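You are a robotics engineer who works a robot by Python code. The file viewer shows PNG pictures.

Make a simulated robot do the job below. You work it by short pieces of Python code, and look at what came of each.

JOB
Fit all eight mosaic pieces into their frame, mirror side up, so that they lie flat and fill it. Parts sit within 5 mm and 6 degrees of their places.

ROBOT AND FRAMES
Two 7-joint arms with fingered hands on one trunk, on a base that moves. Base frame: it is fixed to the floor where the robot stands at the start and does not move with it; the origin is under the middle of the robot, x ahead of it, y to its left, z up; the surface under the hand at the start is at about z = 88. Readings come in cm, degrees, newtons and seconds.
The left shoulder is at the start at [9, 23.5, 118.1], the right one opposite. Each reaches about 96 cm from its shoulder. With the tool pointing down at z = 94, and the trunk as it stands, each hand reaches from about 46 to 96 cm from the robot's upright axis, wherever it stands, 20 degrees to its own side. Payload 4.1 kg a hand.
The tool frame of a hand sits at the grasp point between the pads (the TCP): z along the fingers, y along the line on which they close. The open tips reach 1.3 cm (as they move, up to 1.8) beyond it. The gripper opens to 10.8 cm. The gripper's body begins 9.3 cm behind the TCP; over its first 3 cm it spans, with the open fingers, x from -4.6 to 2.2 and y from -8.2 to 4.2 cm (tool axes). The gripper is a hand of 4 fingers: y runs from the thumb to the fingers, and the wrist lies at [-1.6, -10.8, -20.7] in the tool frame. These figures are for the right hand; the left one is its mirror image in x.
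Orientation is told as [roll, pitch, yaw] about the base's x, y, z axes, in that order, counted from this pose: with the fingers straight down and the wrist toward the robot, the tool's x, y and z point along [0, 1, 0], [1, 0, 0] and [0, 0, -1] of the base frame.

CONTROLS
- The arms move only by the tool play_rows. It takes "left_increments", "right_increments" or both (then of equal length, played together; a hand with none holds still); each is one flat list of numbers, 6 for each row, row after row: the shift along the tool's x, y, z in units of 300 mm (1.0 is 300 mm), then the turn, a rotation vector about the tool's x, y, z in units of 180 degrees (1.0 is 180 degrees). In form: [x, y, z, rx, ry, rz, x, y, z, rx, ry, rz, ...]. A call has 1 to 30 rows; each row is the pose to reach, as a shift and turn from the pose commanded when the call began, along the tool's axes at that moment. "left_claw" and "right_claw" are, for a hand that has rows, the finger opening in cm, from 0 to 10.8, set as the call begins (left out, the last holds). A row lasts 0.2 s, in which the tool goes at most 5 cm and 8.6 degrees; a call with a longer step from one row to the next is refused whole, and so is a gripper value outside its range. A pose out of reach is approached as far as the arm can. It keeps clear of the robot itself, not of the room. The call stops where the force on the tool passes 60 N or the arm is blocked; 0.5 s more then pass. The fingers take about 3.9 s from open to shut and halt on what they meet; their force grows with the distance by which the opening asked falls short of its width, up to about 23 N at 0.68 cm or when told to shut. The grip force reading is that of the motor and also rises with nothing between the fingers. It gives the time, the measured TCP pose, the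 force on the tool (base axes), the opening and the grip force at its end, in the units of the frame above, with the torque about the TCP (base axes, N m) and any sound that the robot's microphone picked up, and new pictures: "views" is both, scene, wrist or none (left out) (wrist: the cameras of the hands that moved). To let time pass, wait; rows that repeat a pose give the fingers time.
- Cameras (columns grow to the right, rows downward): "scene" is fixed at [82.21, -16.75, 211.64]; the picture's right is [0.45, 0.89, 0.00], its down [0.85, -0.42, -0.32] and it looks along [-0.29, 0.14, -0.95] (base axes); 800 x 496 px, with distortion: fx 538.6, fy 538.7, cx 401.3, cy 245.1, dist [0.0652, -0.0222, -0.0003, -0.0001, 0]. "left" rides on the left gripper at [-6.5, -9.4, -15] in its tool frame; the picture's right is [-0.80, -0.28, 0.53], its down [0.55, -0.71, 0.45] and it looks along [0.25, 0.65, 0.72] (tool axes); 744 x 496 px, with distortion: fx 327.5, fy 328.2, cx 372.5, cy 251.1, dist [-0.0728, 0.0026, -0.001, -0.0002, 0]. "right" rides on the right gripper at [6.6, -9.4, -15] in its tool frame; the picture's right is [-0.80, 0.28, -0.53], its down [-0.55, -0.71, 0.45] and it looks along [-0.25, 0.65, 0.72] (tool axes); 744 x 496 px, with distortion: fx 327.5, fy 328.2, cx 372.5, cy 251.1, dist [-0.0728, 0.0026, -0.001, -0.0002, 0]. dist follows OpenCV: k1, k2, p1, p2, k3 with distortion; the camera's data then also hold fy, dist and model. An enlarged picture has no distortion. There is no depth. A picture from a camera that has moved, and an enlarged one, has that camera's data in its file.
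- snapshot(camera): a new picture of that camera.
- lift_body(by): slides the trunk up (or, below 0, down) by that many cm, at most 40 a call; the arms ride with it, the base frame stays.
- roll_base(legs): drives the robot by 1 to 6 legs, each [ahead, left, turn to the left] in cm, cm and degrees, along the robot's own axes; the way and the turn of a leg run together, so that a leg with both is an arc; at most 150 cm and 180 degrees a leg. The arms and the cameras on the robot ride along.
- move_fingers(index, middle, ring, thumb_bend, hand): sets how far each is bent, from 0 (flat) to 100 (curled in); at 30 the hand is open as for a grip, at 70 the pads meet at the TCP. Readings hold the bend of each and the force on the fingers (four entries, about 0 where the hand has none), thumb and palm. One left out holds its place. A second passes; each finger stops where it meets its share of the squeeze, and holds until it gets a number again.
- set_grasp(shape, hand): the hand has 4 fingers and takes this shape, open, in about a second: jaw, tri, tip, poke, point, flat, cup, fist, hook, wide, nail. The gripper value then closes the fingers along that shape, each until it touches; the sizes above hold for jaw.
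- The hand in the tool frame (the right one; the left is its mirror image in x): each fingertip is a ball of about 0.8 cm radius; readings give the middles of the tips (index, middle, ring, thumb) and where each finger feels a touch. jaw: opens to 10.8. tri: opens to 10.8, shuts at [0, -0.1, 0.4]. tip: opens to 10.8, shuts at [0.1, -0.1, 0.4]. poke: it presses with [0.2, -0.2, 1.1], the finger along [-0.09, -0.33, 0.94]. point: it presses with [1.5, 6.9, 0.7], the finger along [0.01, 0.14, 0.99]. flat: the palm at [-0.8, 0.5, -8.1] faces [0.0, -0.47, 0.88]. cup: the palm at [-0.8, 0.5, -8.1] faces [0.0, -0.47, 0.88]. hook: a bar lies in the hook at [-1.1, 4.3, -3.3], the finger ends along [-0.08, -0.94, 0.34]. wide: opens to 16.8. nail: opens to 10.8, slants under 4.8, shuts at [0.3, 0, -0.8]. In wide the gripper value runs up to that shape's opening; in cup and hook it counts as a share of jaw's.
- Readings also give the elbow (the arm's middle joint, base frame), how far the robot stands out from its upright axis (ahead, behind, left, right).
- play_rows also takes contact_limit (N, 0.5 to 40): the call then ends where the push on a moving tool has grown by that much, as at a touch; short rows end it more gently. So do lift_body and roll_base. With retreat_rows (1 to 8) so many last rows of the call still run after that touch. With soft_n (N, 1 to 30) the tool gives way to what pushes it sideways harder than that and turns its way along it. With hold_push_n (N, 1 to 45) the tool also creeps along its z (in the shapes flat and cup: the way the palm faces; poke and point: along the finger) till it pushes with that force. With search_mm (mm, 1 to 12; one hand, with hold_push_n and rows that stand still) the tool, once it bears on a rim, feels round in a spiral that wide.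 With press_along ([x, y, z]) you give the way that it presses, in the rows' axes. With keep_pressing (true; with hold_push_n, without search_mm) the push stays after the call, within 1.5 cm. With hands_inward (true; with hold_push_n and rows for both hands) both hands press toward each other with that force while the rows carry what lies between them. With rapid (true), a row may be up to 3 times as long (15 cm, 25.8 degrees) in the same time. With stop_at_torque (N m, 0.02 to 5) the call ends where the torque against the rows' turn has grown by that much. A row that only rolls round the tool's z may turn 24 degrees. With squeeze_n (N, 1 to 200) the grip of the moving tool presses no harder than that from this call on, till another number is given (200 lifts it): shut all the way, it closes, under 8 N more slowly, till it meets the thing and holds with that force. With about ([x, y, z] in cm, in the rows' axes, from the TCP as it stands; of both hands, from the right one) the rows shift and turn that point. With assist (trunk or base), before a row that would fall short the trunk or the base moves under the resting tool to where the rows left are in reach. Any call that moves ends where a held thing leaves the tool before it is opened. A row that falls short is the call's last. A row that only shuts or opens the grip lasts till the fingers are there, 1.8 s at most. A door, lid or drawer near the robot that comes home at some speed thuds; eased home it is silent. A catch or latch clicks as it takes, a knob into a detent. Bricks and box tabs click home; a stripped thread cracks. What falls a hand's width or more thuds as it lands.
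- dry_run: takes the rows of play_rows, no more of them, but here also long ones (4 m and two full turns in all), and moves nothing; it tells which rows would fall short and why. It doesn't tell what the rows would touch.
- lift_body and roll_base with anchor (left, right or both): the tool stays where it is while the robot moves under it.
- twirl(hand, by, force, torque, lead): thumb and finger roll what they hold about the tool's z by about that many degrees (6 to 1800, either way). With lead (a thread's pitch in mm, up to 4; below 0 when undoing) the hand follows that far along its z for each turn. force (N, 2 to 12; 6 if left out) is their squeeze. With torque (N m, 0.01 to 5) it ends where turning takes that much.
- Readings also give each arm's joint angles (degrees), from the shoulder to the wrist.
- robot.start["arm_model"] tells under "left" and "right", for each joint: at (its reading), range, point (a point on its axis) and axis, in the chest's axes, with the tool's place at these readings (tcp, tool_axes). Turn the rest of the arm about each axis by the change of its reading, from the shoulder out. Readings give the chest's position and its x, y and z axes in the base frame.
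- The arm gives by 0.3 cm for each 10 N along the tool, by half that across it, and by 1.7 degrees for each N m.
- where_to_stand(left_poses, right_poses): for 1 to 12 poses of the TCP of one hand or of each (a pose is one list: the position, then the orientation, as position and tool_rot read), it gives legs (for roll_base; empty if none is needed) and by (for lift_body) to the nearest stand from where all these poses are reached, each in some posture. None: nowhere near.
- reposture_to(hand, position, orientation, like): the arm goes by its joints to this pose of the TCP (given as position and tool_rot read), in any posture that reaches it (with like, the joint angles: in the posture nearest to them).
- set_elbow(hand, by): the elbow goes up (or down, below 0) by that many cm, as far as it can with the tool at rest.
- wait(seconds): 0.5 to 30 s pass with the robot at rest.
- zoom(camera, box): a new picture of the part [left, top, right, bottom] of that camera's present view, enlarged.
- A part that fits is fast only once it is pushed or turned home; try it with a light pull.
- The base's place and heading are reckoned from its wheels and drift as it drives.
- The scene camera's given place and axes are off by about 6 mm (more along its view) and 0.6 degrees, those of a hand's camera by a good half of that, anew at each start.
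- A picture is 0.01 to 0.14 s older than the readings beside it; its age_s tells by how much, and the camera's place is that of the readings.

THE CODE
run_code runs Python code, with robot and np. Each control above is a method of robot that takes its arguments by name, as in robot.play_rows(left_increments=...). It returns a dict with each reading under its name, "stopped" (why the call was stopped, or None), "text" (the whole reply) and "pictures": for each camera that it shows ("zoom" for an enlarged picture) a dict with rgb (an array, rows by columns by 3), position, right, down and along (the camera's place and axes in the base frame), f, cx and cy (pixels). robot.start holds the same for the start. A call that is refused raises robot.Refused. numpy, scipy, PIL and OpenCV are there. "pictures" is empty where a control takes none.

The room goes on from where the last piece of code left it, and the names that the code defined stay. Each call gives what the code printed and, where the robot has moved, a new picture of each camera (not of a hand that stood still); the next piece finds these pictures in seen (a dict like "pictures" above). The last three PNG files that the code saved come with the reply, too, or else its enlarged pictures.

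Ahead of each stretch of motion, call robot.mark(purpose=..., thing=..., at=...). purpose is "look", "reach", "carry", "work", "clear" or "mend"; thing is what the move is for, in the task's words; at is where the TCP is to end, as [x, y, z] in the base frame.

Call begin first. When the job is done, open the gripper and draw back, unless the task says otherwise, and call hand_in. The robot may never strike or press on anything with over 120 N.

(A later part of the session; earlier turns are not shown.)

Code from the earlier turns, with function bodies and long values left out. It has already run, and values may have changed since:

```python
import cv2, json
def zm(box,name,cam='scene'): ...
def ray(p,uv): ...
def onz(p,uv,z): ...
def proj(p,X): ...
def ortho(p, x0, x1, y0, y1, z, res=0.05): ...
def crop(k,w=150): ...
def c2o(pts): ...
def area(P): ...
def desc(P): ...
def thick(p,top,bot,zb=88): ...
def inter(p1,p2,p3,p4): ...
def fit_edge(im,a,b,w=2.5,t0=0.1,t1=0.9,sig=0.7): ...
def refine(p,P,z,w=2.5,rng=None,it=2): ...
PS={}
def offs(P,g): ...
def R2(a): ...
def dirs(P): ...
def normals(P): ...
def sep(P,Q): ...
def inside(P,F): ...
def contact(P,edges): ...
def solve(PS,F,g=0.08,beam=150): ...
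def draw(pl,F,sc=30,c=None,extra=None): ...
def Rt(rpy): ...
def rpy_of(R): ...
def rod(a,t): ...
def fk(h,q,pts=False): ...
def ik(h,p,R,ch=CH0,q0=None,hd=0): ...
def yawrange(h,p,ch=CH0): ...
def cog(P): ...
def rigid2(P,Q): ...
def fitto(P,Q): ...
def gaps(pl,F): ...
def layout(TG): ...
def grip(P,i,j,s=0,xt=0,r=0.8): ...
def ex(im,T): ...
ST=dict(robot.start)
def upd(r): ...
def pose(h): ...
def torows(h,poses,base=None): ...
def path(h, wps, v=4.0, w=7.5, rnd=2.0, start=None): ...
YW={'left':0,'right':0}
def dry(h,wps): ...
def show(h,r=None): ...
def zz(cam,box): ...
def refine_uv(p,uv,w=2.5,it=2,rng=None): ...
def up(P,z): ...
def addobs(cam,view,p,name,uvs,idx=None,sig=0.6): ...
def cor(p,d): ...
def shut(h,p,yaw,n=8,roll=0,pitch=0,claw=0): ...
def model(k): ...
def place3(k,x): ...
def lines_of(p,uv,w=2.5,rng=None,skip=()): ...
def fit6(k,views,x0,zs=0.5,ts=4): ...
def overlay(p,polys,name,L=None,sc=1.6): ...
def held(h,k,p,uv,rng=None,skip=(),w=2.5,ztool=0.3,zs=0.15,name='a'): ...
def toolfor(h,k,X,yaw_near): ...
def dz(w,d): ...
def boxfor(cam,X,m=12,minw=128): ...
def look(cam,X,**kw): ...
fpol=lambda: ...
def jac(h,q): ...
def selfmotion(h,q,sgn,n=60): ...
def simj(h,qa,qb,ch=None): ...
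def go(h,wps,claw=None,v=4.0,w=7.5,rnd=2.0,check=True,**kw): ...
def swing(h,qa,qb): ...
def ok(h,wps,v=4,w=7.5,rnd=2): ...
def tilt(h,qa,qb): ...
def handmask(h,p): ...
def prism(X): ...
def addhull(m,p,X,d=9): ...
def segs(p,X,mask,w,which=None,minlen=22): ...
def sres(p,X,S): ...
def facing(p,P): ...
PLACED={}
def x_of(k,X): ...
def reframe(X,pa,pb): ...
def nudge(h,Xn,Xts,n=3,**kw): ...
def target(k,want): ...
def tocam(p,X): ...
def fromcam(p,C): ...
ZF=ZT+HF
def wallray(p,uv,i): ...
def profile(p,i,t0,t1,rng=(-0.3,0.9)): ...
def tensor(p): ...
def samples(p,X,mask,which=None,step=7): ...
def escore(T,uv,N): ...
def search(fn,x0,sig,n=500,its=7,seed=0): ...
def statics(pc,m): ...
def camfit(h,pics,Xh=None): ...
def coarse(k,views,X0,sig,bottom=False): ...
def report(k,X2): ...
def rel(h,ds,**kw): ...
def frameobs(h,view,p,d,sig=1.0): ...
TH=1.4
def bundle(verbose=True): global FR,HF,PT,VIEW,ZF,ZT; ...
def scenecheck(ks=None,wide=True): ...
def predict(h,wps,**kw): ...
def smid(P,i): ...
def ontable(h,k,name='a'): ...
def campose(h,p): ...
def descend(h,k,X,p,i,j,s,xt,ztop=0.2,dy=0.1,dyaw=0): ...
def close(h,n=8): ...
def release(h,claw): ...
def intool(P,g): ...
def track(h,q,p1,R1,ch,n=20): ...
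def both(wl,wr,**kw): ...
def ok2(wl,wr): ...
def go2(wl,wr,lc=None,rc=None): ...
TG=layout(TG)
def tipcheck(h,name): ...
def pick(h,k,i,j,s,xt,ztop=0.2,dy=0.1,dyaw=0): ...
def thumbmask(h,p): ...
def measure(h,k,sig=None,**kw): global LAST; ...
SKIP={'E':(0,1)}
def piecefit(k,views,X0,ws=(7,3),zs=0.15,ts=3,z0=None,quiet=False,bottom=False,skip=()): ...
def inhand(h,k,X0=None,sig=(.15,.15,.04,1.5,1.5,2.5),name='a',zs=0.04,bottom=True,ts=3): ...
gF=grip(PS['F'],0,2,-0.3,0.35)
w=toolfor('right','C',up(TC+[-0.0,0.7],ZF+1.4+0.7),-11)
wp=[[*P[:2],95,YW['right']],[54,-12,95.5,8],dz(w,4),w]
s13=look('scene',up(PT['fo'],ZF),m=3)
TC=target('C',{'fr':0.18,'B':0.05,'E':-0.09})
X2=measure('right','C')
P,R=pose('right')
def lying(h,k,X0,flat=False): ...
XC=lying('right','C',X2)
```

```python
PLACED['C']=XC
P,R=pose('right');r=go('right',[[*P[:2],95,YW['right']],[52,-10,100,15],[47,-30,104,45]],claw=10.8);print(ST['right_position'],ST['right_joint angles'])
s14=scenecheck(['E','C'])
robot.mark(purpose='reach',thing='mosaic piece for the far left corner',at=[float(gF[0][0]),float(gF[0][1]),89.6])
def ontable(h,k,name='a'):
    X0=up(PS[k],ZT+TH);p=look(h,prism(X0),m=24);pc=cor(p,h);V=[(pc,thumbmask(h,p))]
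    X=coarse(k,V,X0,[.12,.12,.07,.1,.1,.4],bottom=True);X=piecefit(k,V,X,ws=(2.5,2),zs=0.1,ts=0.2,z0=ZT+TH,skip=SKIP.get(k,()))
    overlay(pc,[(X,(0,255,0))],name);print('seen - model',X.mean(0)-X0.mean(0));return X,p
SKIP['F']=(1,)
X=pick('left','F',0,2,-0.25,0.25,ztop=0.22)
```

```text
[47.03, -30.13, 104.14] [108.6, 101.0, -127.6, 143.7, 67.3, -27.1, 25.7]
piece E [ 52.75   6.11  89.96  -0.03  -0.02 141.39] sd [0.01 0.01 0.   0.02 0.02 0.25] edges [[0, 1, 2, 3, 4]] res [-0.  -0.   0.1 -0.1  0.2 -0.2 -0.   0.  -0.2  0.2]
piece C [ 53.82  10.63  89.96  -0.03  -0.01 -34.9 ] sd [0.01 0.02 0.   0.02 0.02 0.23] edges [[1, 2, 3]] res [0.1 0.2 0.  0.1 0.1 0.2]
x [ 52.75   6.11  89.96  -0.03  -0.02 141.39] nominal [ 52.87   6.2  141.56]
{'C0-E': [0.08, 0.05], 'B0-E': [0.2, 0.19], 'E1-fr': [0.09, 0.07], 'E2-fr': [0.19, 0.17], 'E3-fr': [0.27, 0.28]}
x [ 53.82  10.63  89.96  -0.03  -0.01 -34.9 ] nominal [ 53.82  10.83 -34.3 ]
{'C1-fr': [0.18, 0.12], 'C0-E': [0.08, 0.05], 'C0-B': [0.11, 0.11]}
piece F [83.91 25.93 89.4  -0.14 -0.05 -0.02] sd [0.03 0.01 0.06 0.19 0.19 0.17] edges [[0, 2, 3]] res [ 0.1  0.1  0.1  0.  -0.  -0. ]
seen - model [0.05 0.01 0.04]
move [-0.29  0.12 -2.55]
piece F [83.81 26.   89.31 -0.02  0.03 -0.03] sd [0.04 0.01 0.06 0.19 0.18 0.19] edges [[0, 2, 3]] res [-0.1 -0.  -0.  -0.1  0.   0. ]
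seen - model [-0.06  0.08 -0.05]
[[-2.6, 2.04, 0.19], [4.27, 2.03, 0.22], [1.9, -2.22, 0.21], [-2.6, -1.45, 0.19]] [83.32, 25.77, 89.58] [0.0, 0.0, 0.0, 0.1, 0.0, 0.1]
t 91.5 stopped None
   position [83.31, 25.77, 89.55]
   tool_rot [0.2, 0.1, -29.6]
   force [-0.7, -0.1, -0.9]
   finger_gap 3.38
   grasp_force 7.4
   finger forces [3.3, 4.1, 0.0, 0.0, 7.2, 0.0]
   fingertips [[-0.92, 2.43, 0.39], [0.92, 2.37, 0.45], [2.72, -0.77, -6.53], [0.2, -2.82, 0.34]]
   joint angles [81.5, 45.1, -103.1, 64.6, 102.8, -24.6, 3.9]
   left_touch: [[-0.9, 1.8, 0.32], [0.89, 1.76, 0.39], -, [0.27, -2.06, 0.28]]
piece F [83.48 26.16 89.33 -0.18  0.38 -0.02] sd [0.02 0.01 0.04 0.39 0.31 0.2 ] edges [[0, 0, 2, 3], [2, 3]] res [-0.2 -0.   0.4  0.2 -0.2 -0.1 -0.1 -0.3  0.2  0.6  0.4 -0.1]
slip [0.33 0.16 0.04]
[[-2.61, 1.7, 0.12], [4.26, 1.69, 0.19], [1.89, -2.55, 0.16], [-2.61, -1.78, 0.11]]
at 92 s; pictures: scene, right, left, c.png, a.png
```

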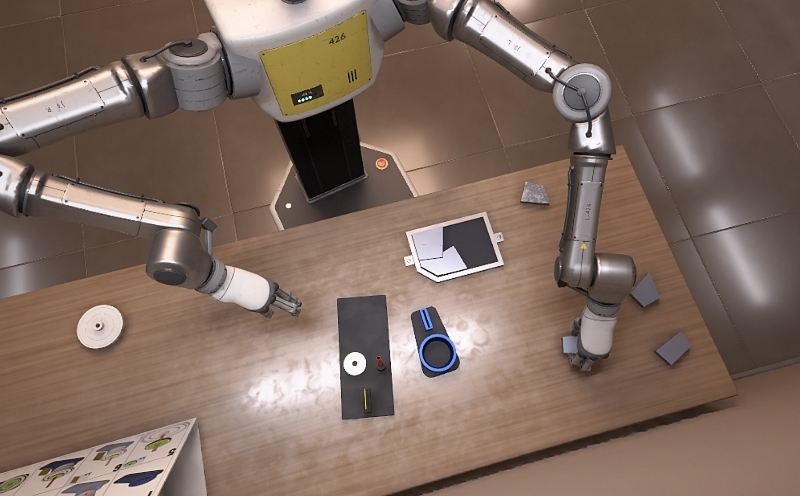

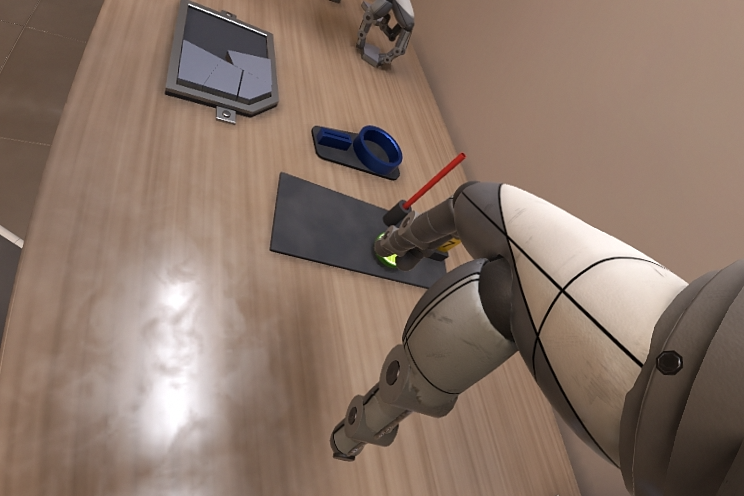

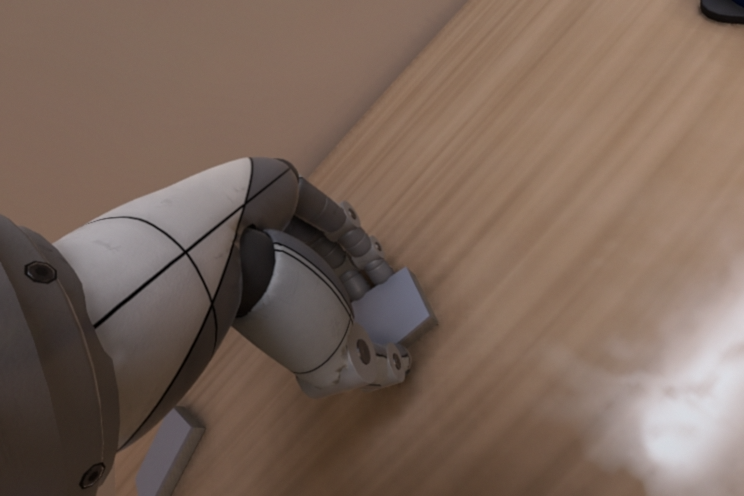

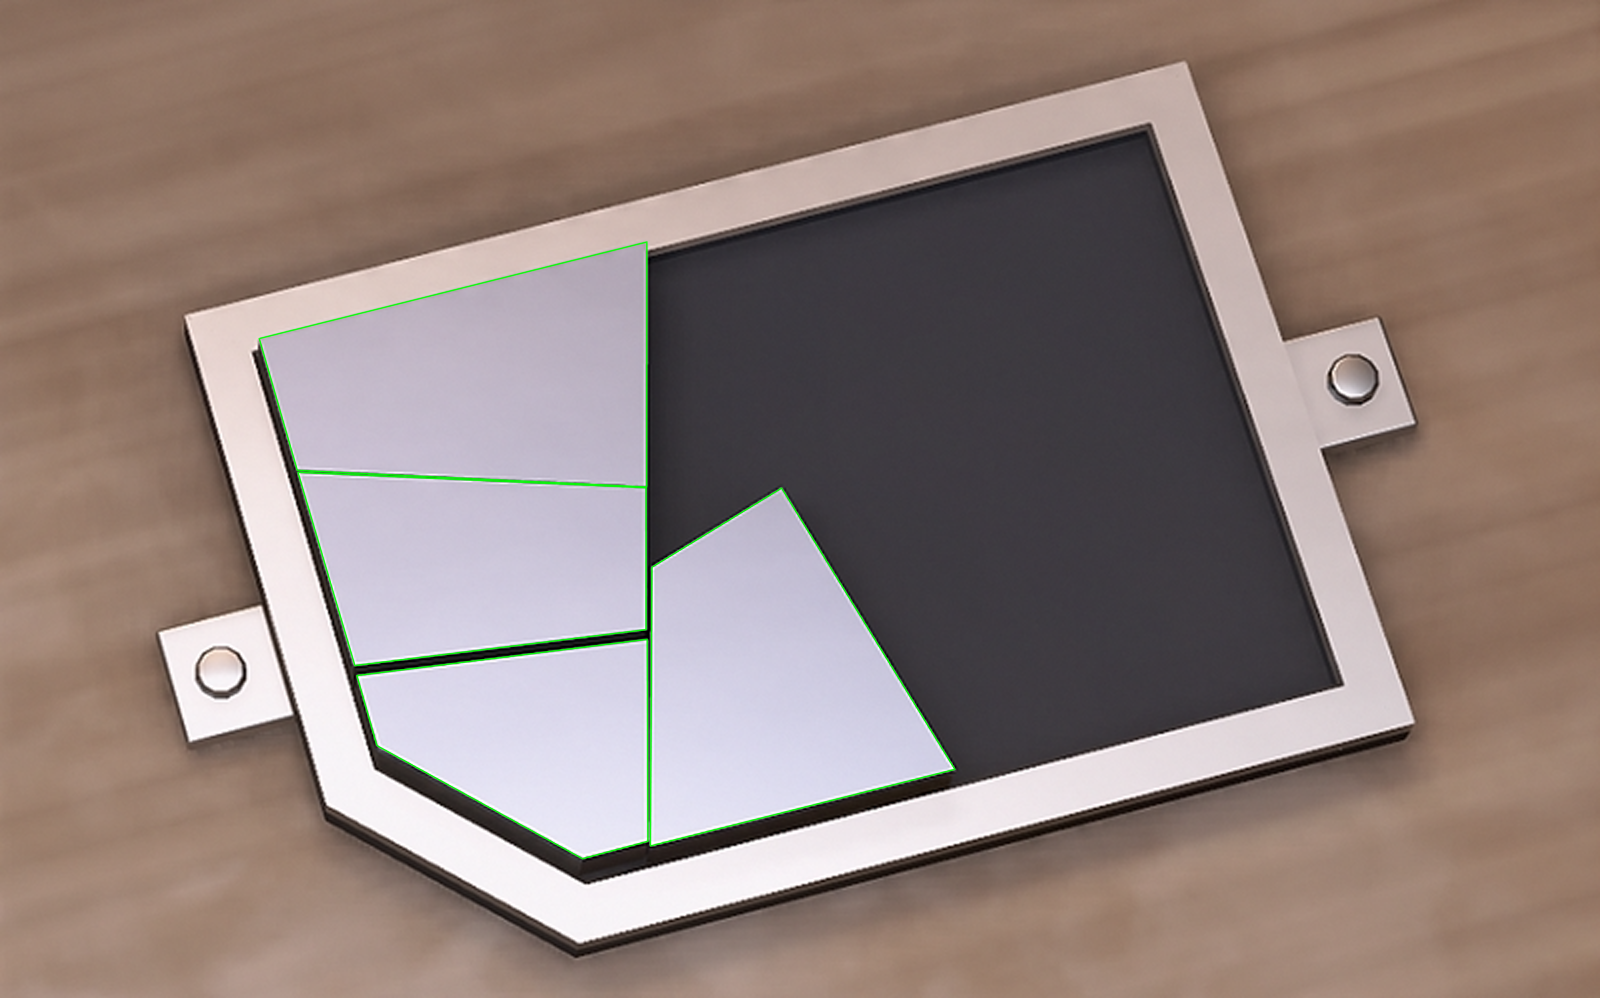

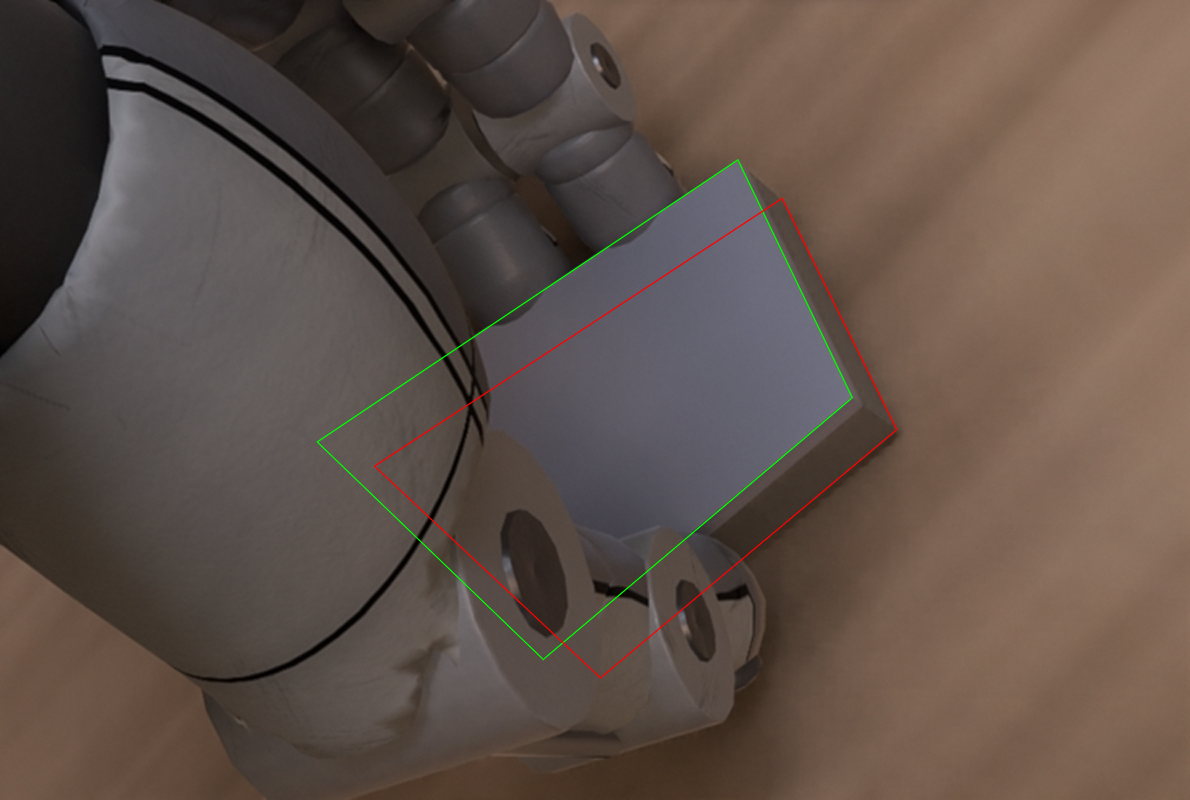

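```python
TF=target('F',{'fr':0.15})
w=toolfor('left','F',up(TF+[-0.2,-0.2],ZF+1.4+0.8),78);print(w)
robot.mark(purpose='carry',thing='mosaic piece for the far left corner',at=[float(w[0]+0.2),float(w[1]+0.2),90.5])
P,R=pose('left');wp=[[*P[:2],94.5,YW['left']],dz(w,3.5),w];predict('left',wp);t=ok('left',wp+[dz(w,-1)+[0,0,0,2,0,0]]);print(t)
if t[1]=='OK':
    r=go('left',wp);show('left');print(ST['left_elbow'])
    X2=measure('left','F',(.06,.06,.03,1.5,1.5,1))
    s15=look('scene',up(PT['fo'],ZF),m=3);overlay(cor(s15,'scene'),[(X2,(0,255,0))],'b')
```

```text
target shift [ 0.04  0.03 -0.01] res [-0.  0.  0. -0.]
[55.36 19.11 91.41 78.11  0.55 -0.14]
end q [  77.   45.  -93.  120.   69. -108.  170.] min [  77.   45. -121.   64.   45. -108.    2.] max [ 93.  56. -92. 121. 104. -17. 170.] elbow end [ 43.  40. 123.] lowest [ 43.  40. 123.]
(18, 'OK')
t 95.6 stopped None
   position [55.18, 18.84, 91.61]
   tool_rot [0.5, 0.1, 78.2]
   force [0.8, 0.5, -0.2]
   finger_gap 3.38
   grasp_force 7.9
   finger forces [3.2, 4.2, 0.0, 0.1, 7.2, 0.0]
   fingertips [[-0.92, 2.43, 0.39], [0.92, 2.37, 0.45], [2.68, -0.41, -7.12], [0.2, -2.82, 0.34]]
   joint angles [81.4, 45.3, -97.4, 121.0, 71.9, -103.9, 172.9]
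   left_touch: [[-0.93, 1.75, 0.39], [0.82, 1.79, 0.4], -, [0.24, -2.16, 0.3]]
[43.91, 39.96, 125.83]
piece F [ 54.77  19.02  91.53  -0.02  -0.19 107.85] sd [0.01 0.02 0.04 0.34 0.4  0.21] edges [[0, 0, 2, 3], [2, 3]] res [ 0.   0.  -0.   1.  -0.4 -0.1 -0.  -0.2  0.4  0.7  0.2 -0.1]
slip [0.01 0.02 0.02]
[[-2.62, 1.74, 0.1], [4.24, 1.72, 0.18], [1.86, -2.52, 0.16], [-2.63, -1.75, 0.11]]
cam [0.09 0.08 0.08 0.06 0.17 0.03] n 34 res med/max 0.3 1.9
x [ 54.82  18.99  91.36  -0.1   -0.29 107.72] nominal [ 55.12  19.23 107.7 ]
{'F3-fr': [0.42, 0.42], 'F0-fr': [0.49, 0.49]}
at 96 s; pictures: scene, left, a.png, b.png
```

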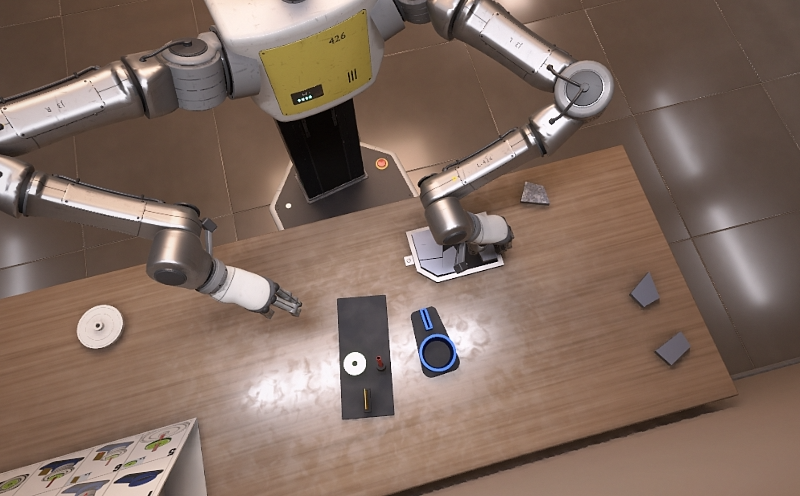

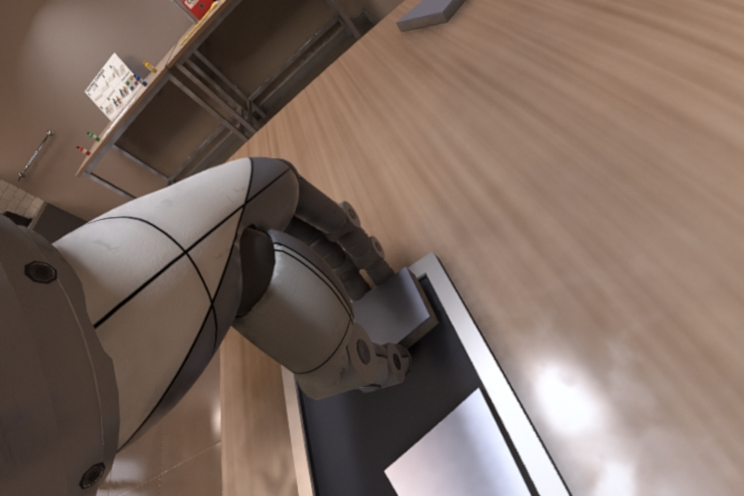

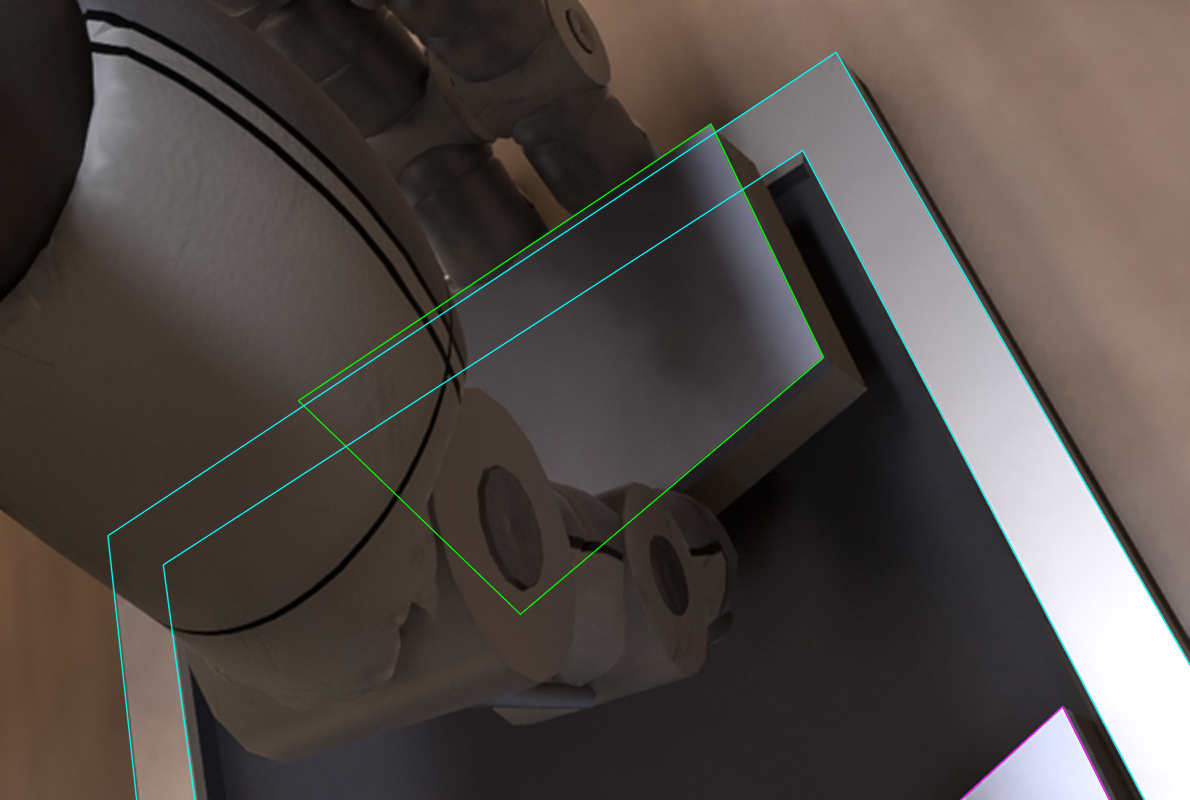

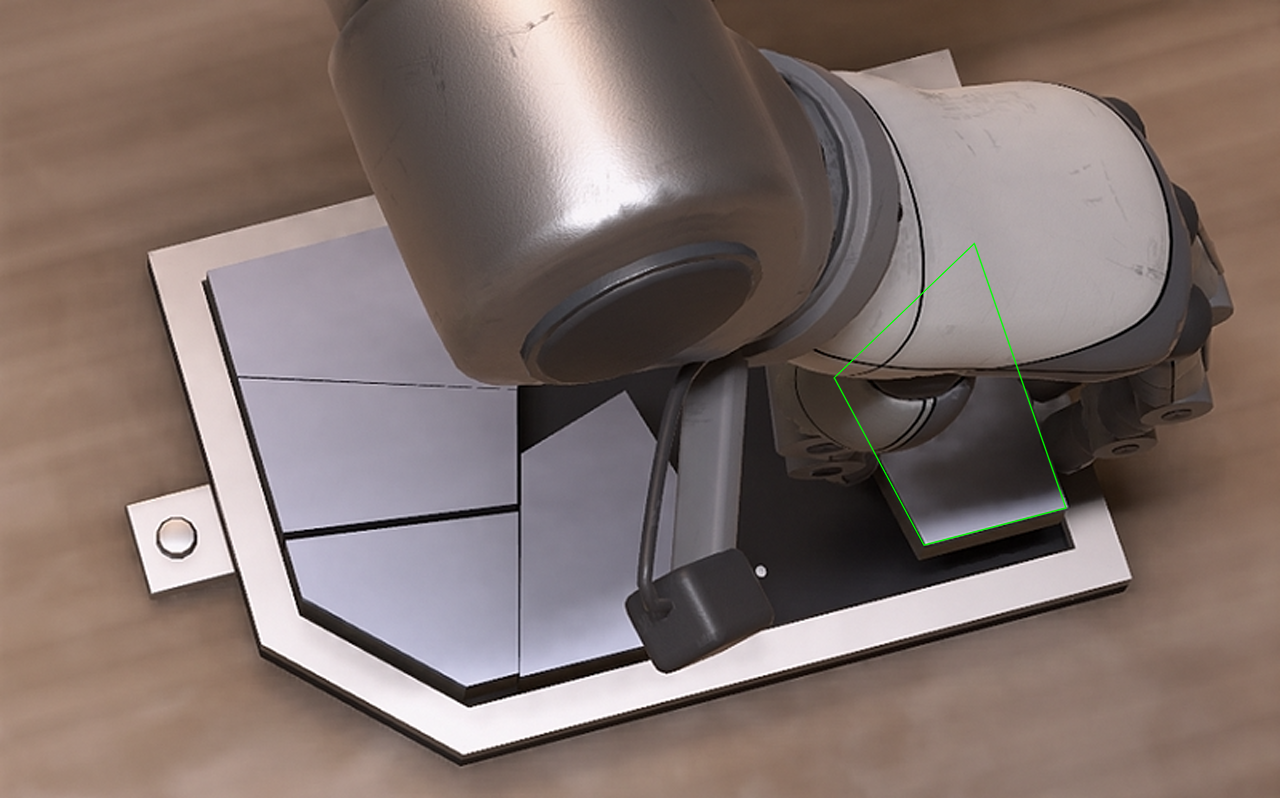

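```python
TF=target('F',{'fr':0.13})
r=nudge('left',X2,[up(TF+[-0.08,-0.06],ZF+1.3),up(TF,ZF+1.22)],[3,1],contact_limit=5);show('left')
X2=measure('left','F')
def scenefit(k,X,skip=(),ranges=None,name='b'):
    p=look('scene',up(PT['fo'],ZF),m=3);pc=cor(p,'scene');m=np.zeros(p['rgb'].shape[:2],np.uint8)
    if ranges:
        m[:]=1;uv=proj(pc,X);n=len(X)
        for i,(a,b) in ranges.items():
            d=uv[(i+1)%n]-uv[i];cv2.line(m,tuple(map(int,uv[i]+a*d)),tuple(map(int,uv[i]+b*d)),0,9)
        skip=[i for i in range(n) if i not in ranges]
    Y=piecefit(k,[(pc,m)],X,ws=(3,1.6),zs=0.002,ts=0.02,skip=skip);report(k,Y);overlay(pc,[(Y,(0,255,0))],name);return Y
Y=scenefit('F',X2,ranges={3:(0,1),2:(0.55,1),0:(0,0.15)})
```

```text
target shift [ 0.07  0.05 -0.01] res [-0.  0.  0. -0.]
t 97.7 stopped None
   position [55.73, 19.28, 90.53]
   tool_rot [0.6, 0.0, 78.2]
   force [-0.7, -0.5, 0.2]
   finger_gap 3.44
   grasp_force 8.4
   finger forces [4.0, 3.5, 0.1, 0.1, 7.2, 0.0]
   fingertips [[-0.92, 2.43, 0.39], [0.95, 2.36, 0.37], [2.68, -0.41, -7.12], [0.2, -2.82, 0.34]]
   joint angles [80.4, 45.0, -98.1, 119.4, 70.4, -102.9, 171.9]
   left_touch: [[-1.03, 1.84, 0.64], [0.94, 1.86, 0.41], -, [0.28, -2.18, 0.29]]
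piece F [ 55.37  19.36  90.31   0.15   0.16 107.61] sd [0.01 0.03 0.04 0.29 0.39 0.26] edges [[0, 0, 2, 3]] res [-0.1 -0.4  0.2  0.3 -0.  -0.   0.2 -0.2]
slip [0.03 0.02 0.04]
[[-2.62, 1.74, 0.14], [4.24, 1.74, 0.19], [1.88, -2.51, 0.18], [-2.62, -1.75, 0.15]]
cam [-0.01  0.25 -0.02  0.17 -0.03 -0.06] n 30 res med/max 0.24 0.8
x [ 55.23  19.25  90.23   0.3    0.07 107.58] nominal [ 55.12  19.23 107.7 ]
{'F3-fr': [0.09, 0.08], 'F0-fr': [0.15, 0.14]}
piece F [ 55.24  19.3   90.23   0.3    0.07 107.8 ] sd [0.02 0.02 0.   0.02 0.02 0.5 ] edges [[0, 2, 3]] res [ 0.2 -0.1  0.   0.  -0.1  0.1]
x [ 55.24  19.3   90.23   0.3    0.07 107.8 ] nominal [ 55.12  19.23 107.7 ]
{'F3-fr': [0.08, 0.08], 'F0-fr': [0.09, 0.11]}
at 98 s; pictures: scene, left, a.png, b.png
```

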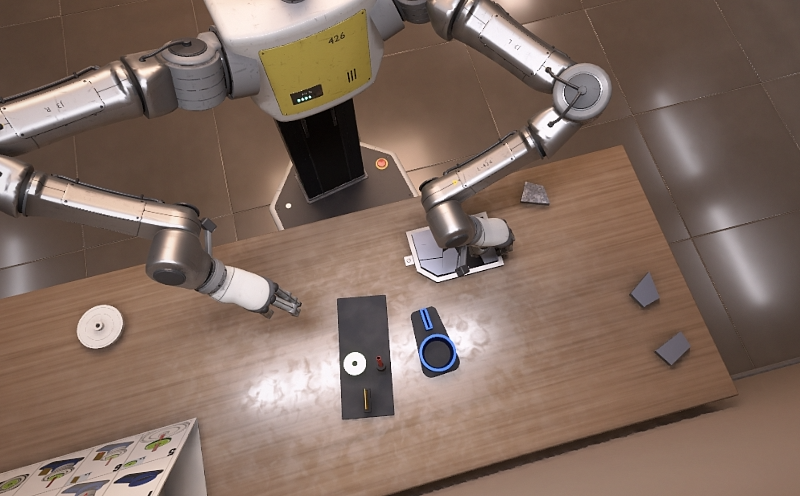

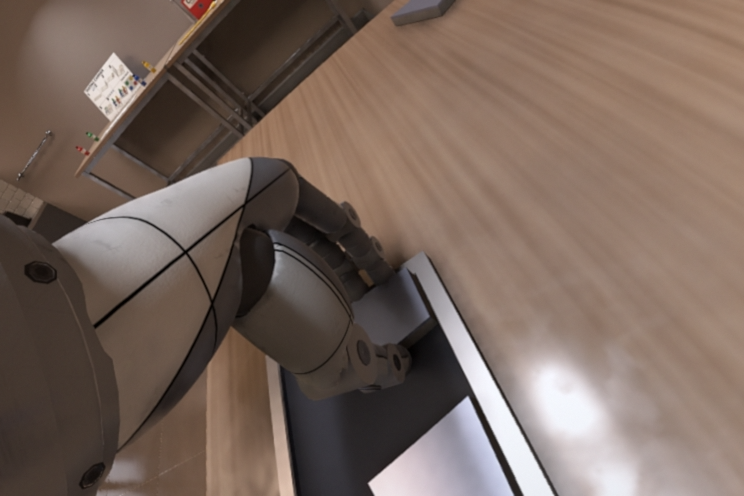

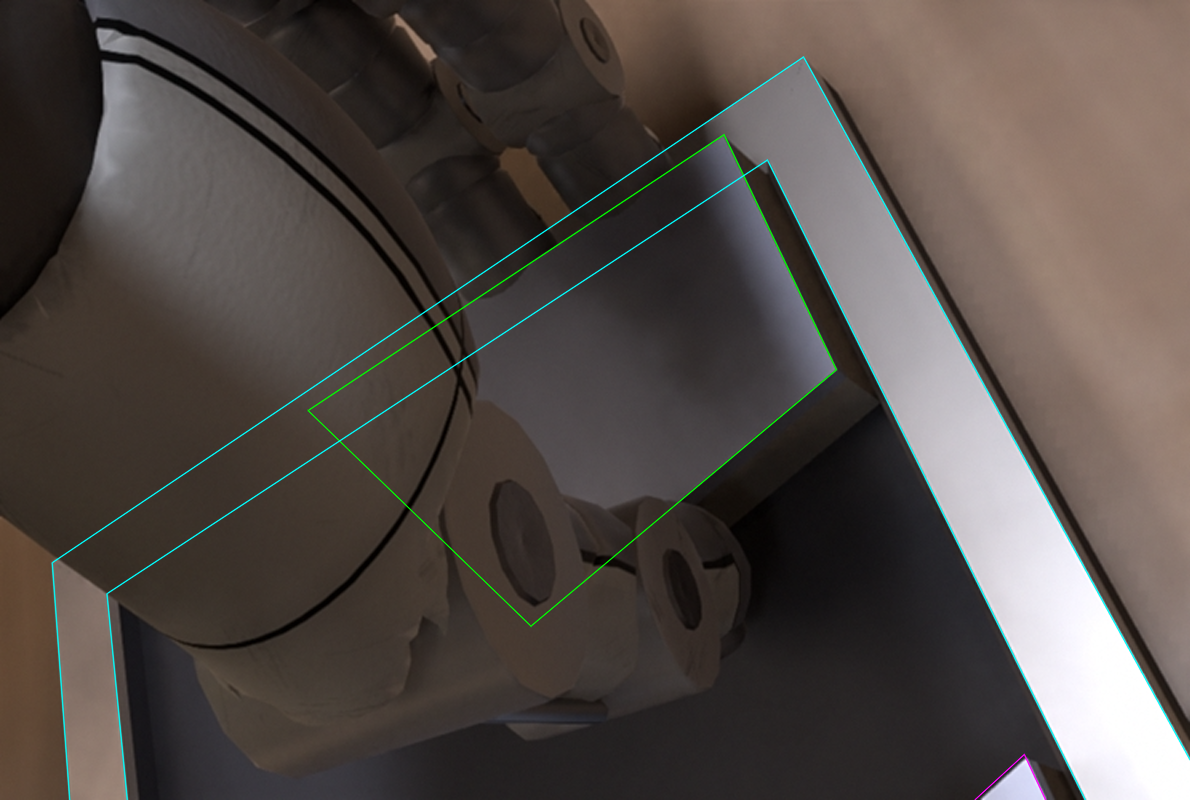

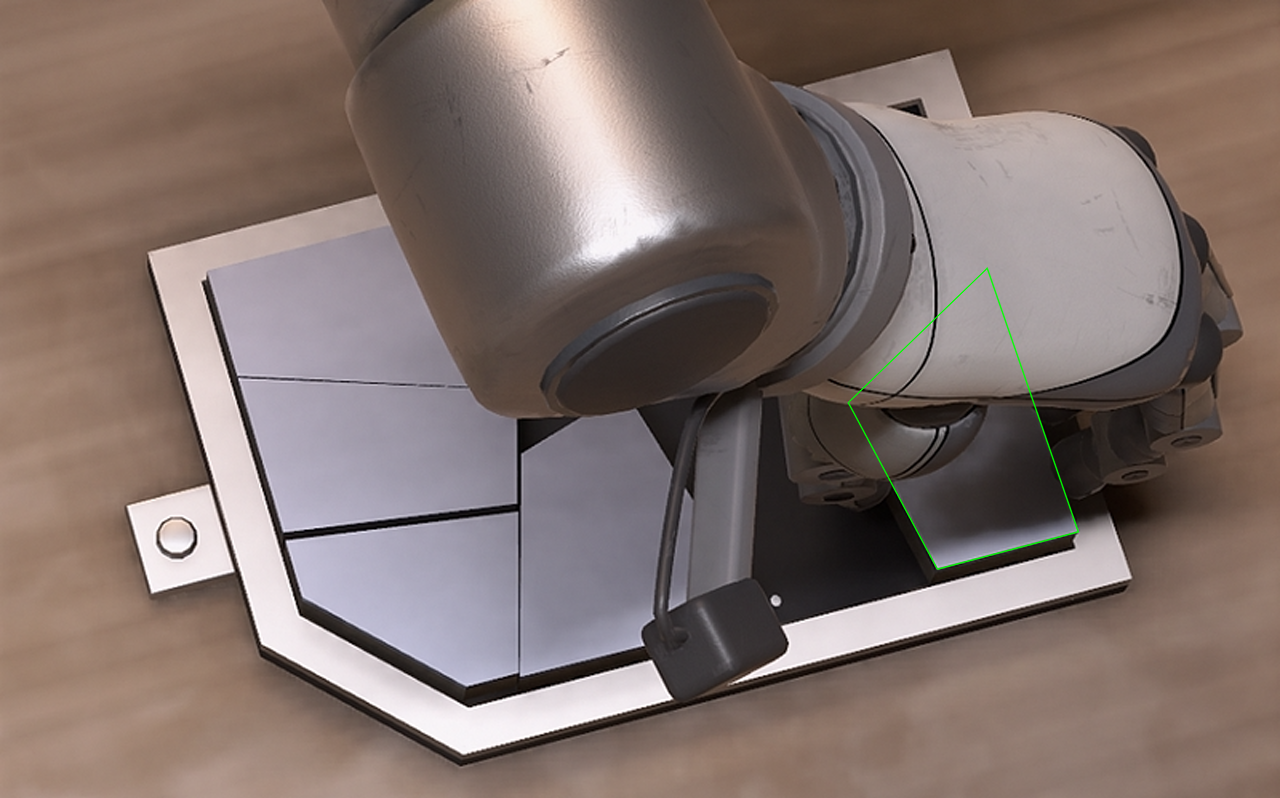

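```python
P,R=pose('left');robot.mark(purpose='clear',thing='mosaic piece in the far left corner',at=[float(v) for v in P+[0,0,5]])
r=release('left',5.0);show('left')
XF=lying('left','F',Y)
Y=scenefit('F',up(XF[:,:2],ZF+0.9),ranges={3:(0,1),2:(0.55,1),0:(0,0.15)})
```

```text
t 99.1 stopped None
   position [55.73, 19.3, 90.52]
   tool_rot [0.6, 0.1, 78.2]
   force [0.2, 0.1, -0.3]
   finger_gap 4.97
   grasp_force 0.1
   finger forces [0.0, 0.0, 0.1, 0.1, 0.0, 0.0]
   fingertips [[-0.89, 3.27, 0.47], [1.02, 3.13, 0.43], [2.69, -0.78, -6.15], [0.31, -3.48, 0.28]]
   joint angles [80.4, 45.0, -98.1, 119.4, 70.4, -102.9, 171.9]
cam [ 0.01  0.19  0.04  0.02 -0.04  0.01] n 34 res med/max 0.3 1.0
piece F [ 55.21  19.31  89.96   0.51  -0.2  107.55] sd [0.01 0.02 0.03 0.3  0.29 0.25] edges [[2, 3]] res [ 0. -0. -0.  0.]
x [ 55.21  19.31  89.96   0.51  -0.2  107.55] nominal [ 55.12  19.23 107.7 ]
{'F3-fr': [0.11, 0.1], 'F0-fr': [0.1, 0.08]}
piece F [ 55.22  19.32  89.96   0.    -0.   107.77] sd [0.02 0.02 0.   0.02 0.02 0.5 ] edges [[0, 2, 3]] res [ 0.1  0.1  0.2  0.1 -0.1  0.1]
x [ 55.22  19.32  89.96   0.    -0.   107.77] nominal [ 55.12  19.23 107.7 ]
{'F3-fr': [0.1, 0.11], 'F0-fr': [0.08, 0.09]}
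at 99 s; pictures: scene, left, c.png, b.png
```

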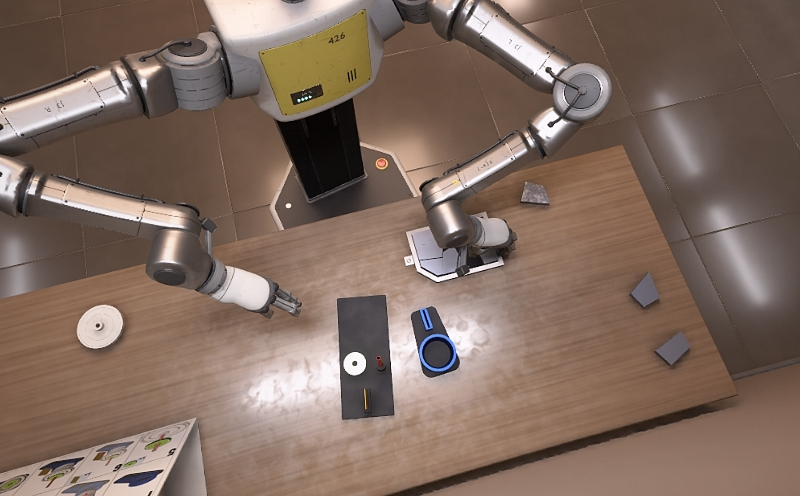

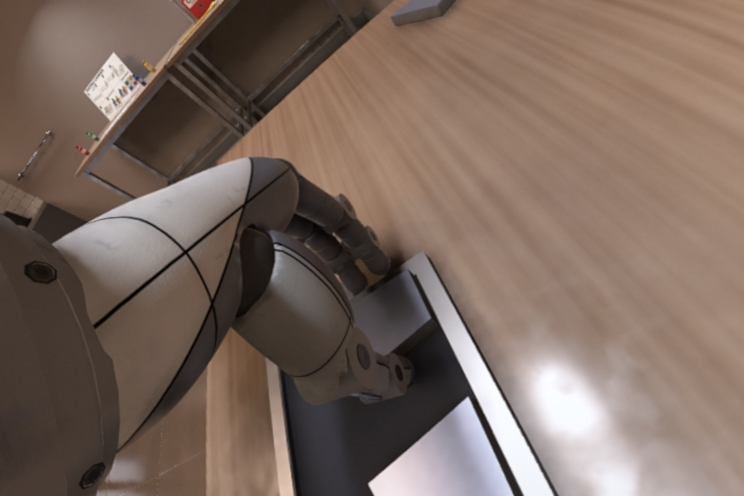

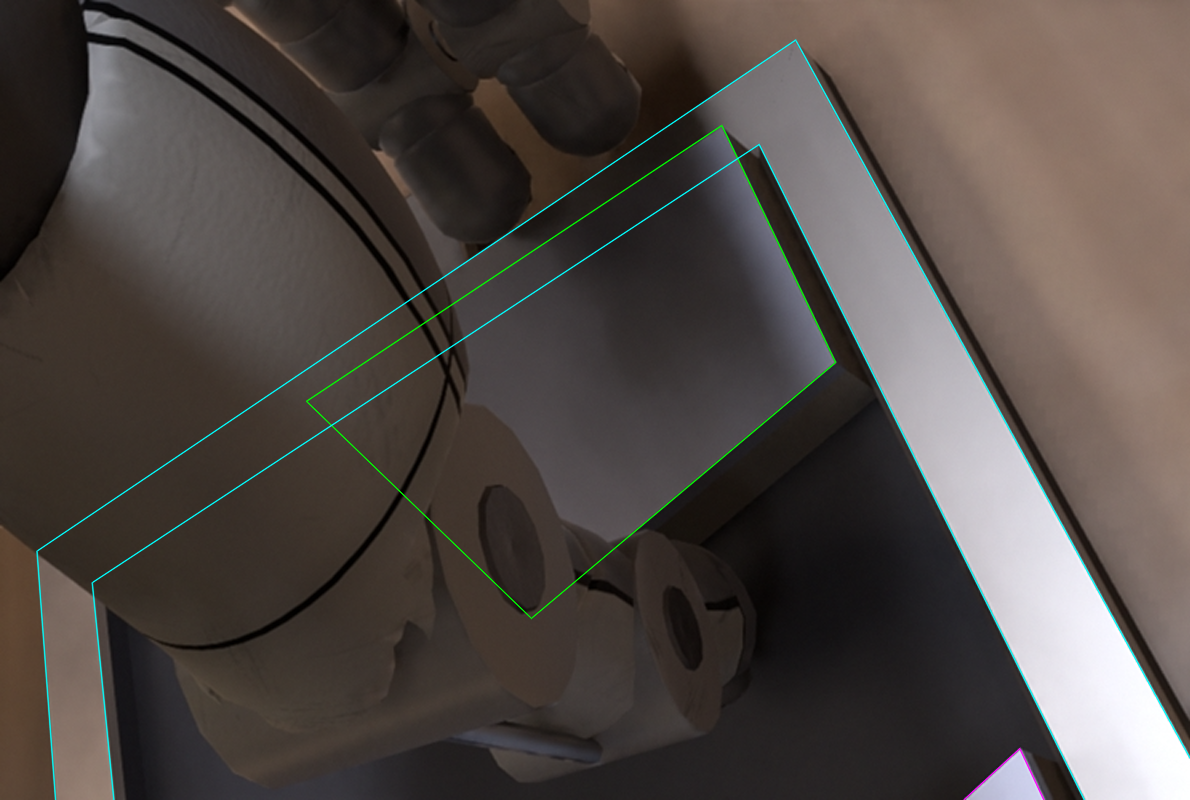

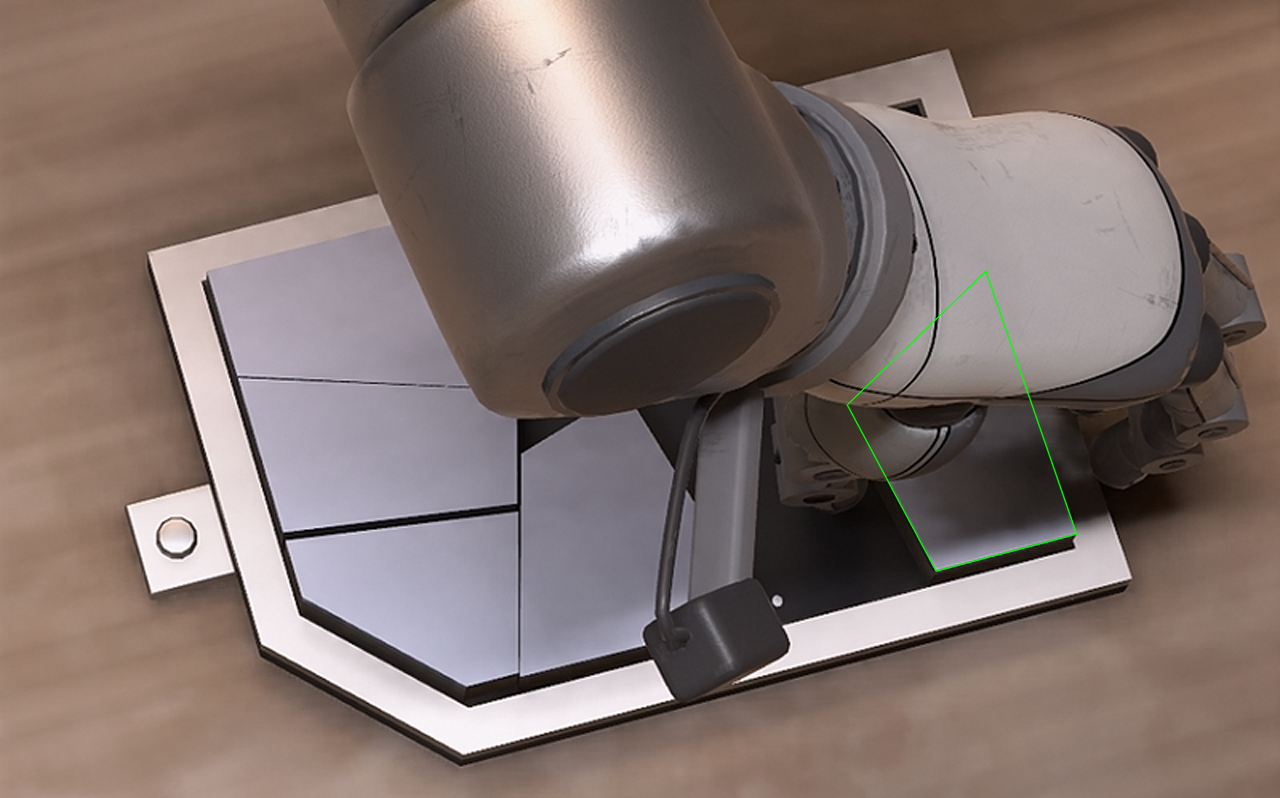

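```python
PLACED['F']=Y
gD=grip(PS['D'],0,2,-0.3,0.35);gDt=grip(TG['D'],0,2,-0.3,0.35);gG=grip(PS['G'],1,3,-0.8,0.3);gGt=grip(TG['G'],1,3,-0.8,0.3);print(gD[:3],gDt[:3],gG[:3],gGt[:3])
P,R=pose('left');w1=[[*P[:2],95,78],[*gD[0],95.5,gD[1]],[*gD[0],92,gD[1]]]
w2=w1+[[*gD[0],89.6,gD[1]],[*gD[0],94.5,gD[1]],[*gDt[0],95,gDt[1]],[*gDt[0],90.4,gDt[1]]]
w3=w2+[[*gDt[0],95,gDt[1]],[*gG[0],95,gG[1]],[*gG[0],89.6,gG[1]]]
w4=w3+[[*gG[0],95,gG[1]],[58,32,96,-70],[*gGt[0],95,gGt[1]-360],[*gGt[0],90.4,gGt[1]-360]]
for ww in(w1,w2,w3,w4): predict('left',ww);print(ok('left',ww))
```

```text
(array([47.19, 37.07]), np.float64(-32.75039808654039), np.float64(4.981978989873678)) (array([49.02, 19.81]), np.float64(-92.03214316287477), np.float64(4.981978989873692)) (array([80.45, 46.2 ]), np.float64(2.4600888805981733), np.float64(4.902698120867658)) (array([47.95, 14.98]), np.float64(168.28686440370026), np.float64(4.902698120867695))
end q [  75.   97. -121.  129.   15.  -14.   67.] min [  75.   45. -123.  119.   15. -104.   64.] max [ 84.  99. -97. 141.  72. -14. 171.] elbow end [ 17.  60. 134.] lowest [ 44.  40. 126.]
(18, 'OK')
end q [  90.   69. -114.  123.  118.  -22.  -50.] min [  76.   45. -147.  119.   16. -104.  -50.] max [109.  99. -97. 141. 119.  -2. 171.] elbow end [ 35.  51. 134.] lowest [ 44.  40. 126.]
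(27, 'OK')
end q [  93.   46. -145.   61.  137.   -7.   14.] min [  76.   46. -147.   61.   16. -104.  -48.] max [111.  99. -97. 141. 138.  -1. 171.] elbow end [ 44.  39. 131.] lowest [ 44.  40. 126.]
(20, 'OK')
end q [  83.   44.  -93.  106.  119.  -86. -120.] min [  78.   44. -147.   66.   16. -104. -120.] max [113.  99. -90. 141. 134.  -1. 171.] elbow end [ 44.  39. 126.] lowest [ 44.  40. 126.]
(17, '(row 14: joint 6, 7 at its end (1 is at the shoulder); short by 2.4 cm')
at 99 s; pictures: scene
```

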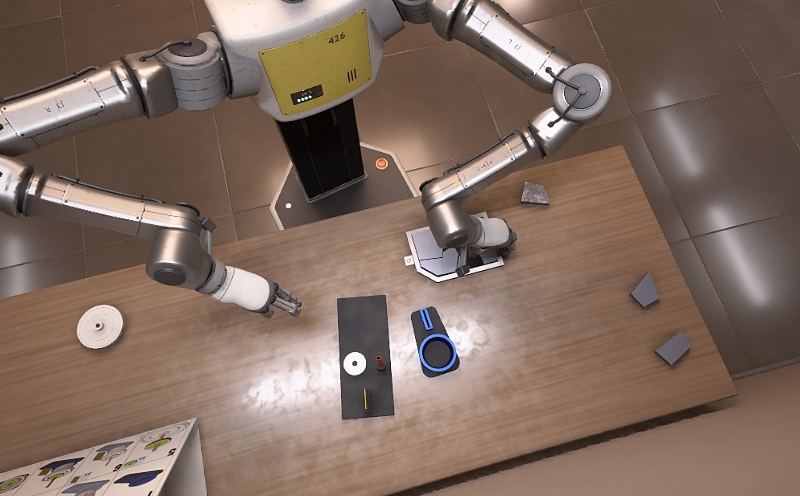

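```python
robot.mark(purpose='reach',thing='mosaic piece for the near left corner',at=[float(gD[0][0]),float(gD[0][1]),89.6])
r=go('left',w1,claw=6.9);show('left');print(ST['left_elbow'])
selfmotion('left',ST['left_joint angles'],-1,35)
if ST['left_joint angles'][1]<102 and ST['left_joint angles'][5]<0:
    r=upd(robot.set_elbow(hand='left',by=float(113-ST['left_elbow'][2])));show('left');print(ST['left_elbow'])
for ww in(w2,w4): predict('left',ww[3:]);print(ok('left',ww[3:]))
s16=scenecheck(['F'])
SKIP['D']=(1,)
XD,pD=ontable('left','D')
```

```text
t 103.8 stopped None
   position [47.26, 37.12, 91.99]
   tool_rot [0.3, 0.0, -32.6]
   force [0.2, 0.2, -0.6]
   finger_gap 7.1
   grasp_force 0.0
   finger forces [0.1, 0.0, 0.1, 0.1, 0.0, 0.1]
   fingertips [[-0.9, 4.14, 0.3], [1.07, 4.27, 0.49], [2.7, -0.85, -5.99], [0.5, -4.29, 0.37]]
   joint angles [73.3, 98.3, -118.1, 130.2, 17.6, -15.3, 64.6]
[16.95, 60.21, 133.13]
[  71.   98. -115.  131.   20.  -16.   63.] [ 16.7  60.5 125.4]
[ 57.  99. -98. 132.  28. -19.  54.] [ 15.7  61.  124. ]
[ 43.  99. -81. 133.  35. -22.  47.] [ 14.8  61.4 122.5]
[ 28.  97. -63. 134.  42. -26.  40.] [ 13.7  61.7 120.7]
[ 14.  94. -46. 134.  48. -31.  33.] [ 12.4  62.1 118. ]
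[  3.  87. -29. 134.  54. -39.  25.] [ 10.7  62.1 113.6]
[ -3.  76. -15. 134.  58. -51.  16.] [  8.8  61.  106.7]
t 106.3 stopped None
   position [47.21, 37.17, 91.96]
   tool_rot [-0.1, 0.1, -32.4]
   force [0.6, -0.5, -0.3]
   finger_gap 7.11
   grasp_force 0.1
   finger forces [0.0, 0.0, 0.0, 0.0, 0.1, 0.0]
   fingertips [[-0.9, 4.14, 0.3], [1.07, 4.27, 0.49], [2.7, -0.85, -5.99], [0.5, -4.29, 0.37]]
   joint angles [-3.5, 75.7, -14.3, 133.8, 58.2, -51.4, 15.6]
[8.92, 60.91, 114.68]
end q [ 32.  59. -38. 123.  88. -69. -36.] min [ -2.  59. -38. 123.  60. -70. -36.] max [ 33.  78. -15. 135.  91. -52.  15.] elbow end [ 26.  54. 109.] lowest [ 26.  54. 109.]
(11, 'OK')
end q [  57.   39.  -58.  107.  104. -114. -110.] min [  -2.   39.  -58.   66.   51. -114. -110.] max [ 59.  78. -15. 135. 110. -52.  21.] elbow end [ 40.  40. 111.] lowest [ 26.  55. 111.]
(26, 'OK')
piece F [ 55.22  19.32  89.96  -0.05   0.   107.65] sd [0.01 0.01 0.   0.02 0.02 0.21] edges [[0, 1, 2, 3]] res [ 0.2  0.1 -0.   0.1  0.2  0.1  0.   0. ]
x [ 55.22  19.32  89.96  -0.05   0.   107.65] nominal [ 55.12  19.23 107.7 ]
{'F3-fr': [0.11, 0.11], 'F0-fr': [0.08, 0.08]}
piece D [47.43 37.28 89.34 -0.22 -0.15 -0.13] sd [0.03 0.01 0.05 0.19 0.18 0.14] edges [[0, 2, 3]] res [-0.2  0.1  0.1 -0.2  0.  -0. ]
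seen - model [-0.07  0.05 -0.03]
at 106 s; pictures: scene, left, c.png, a.png
```

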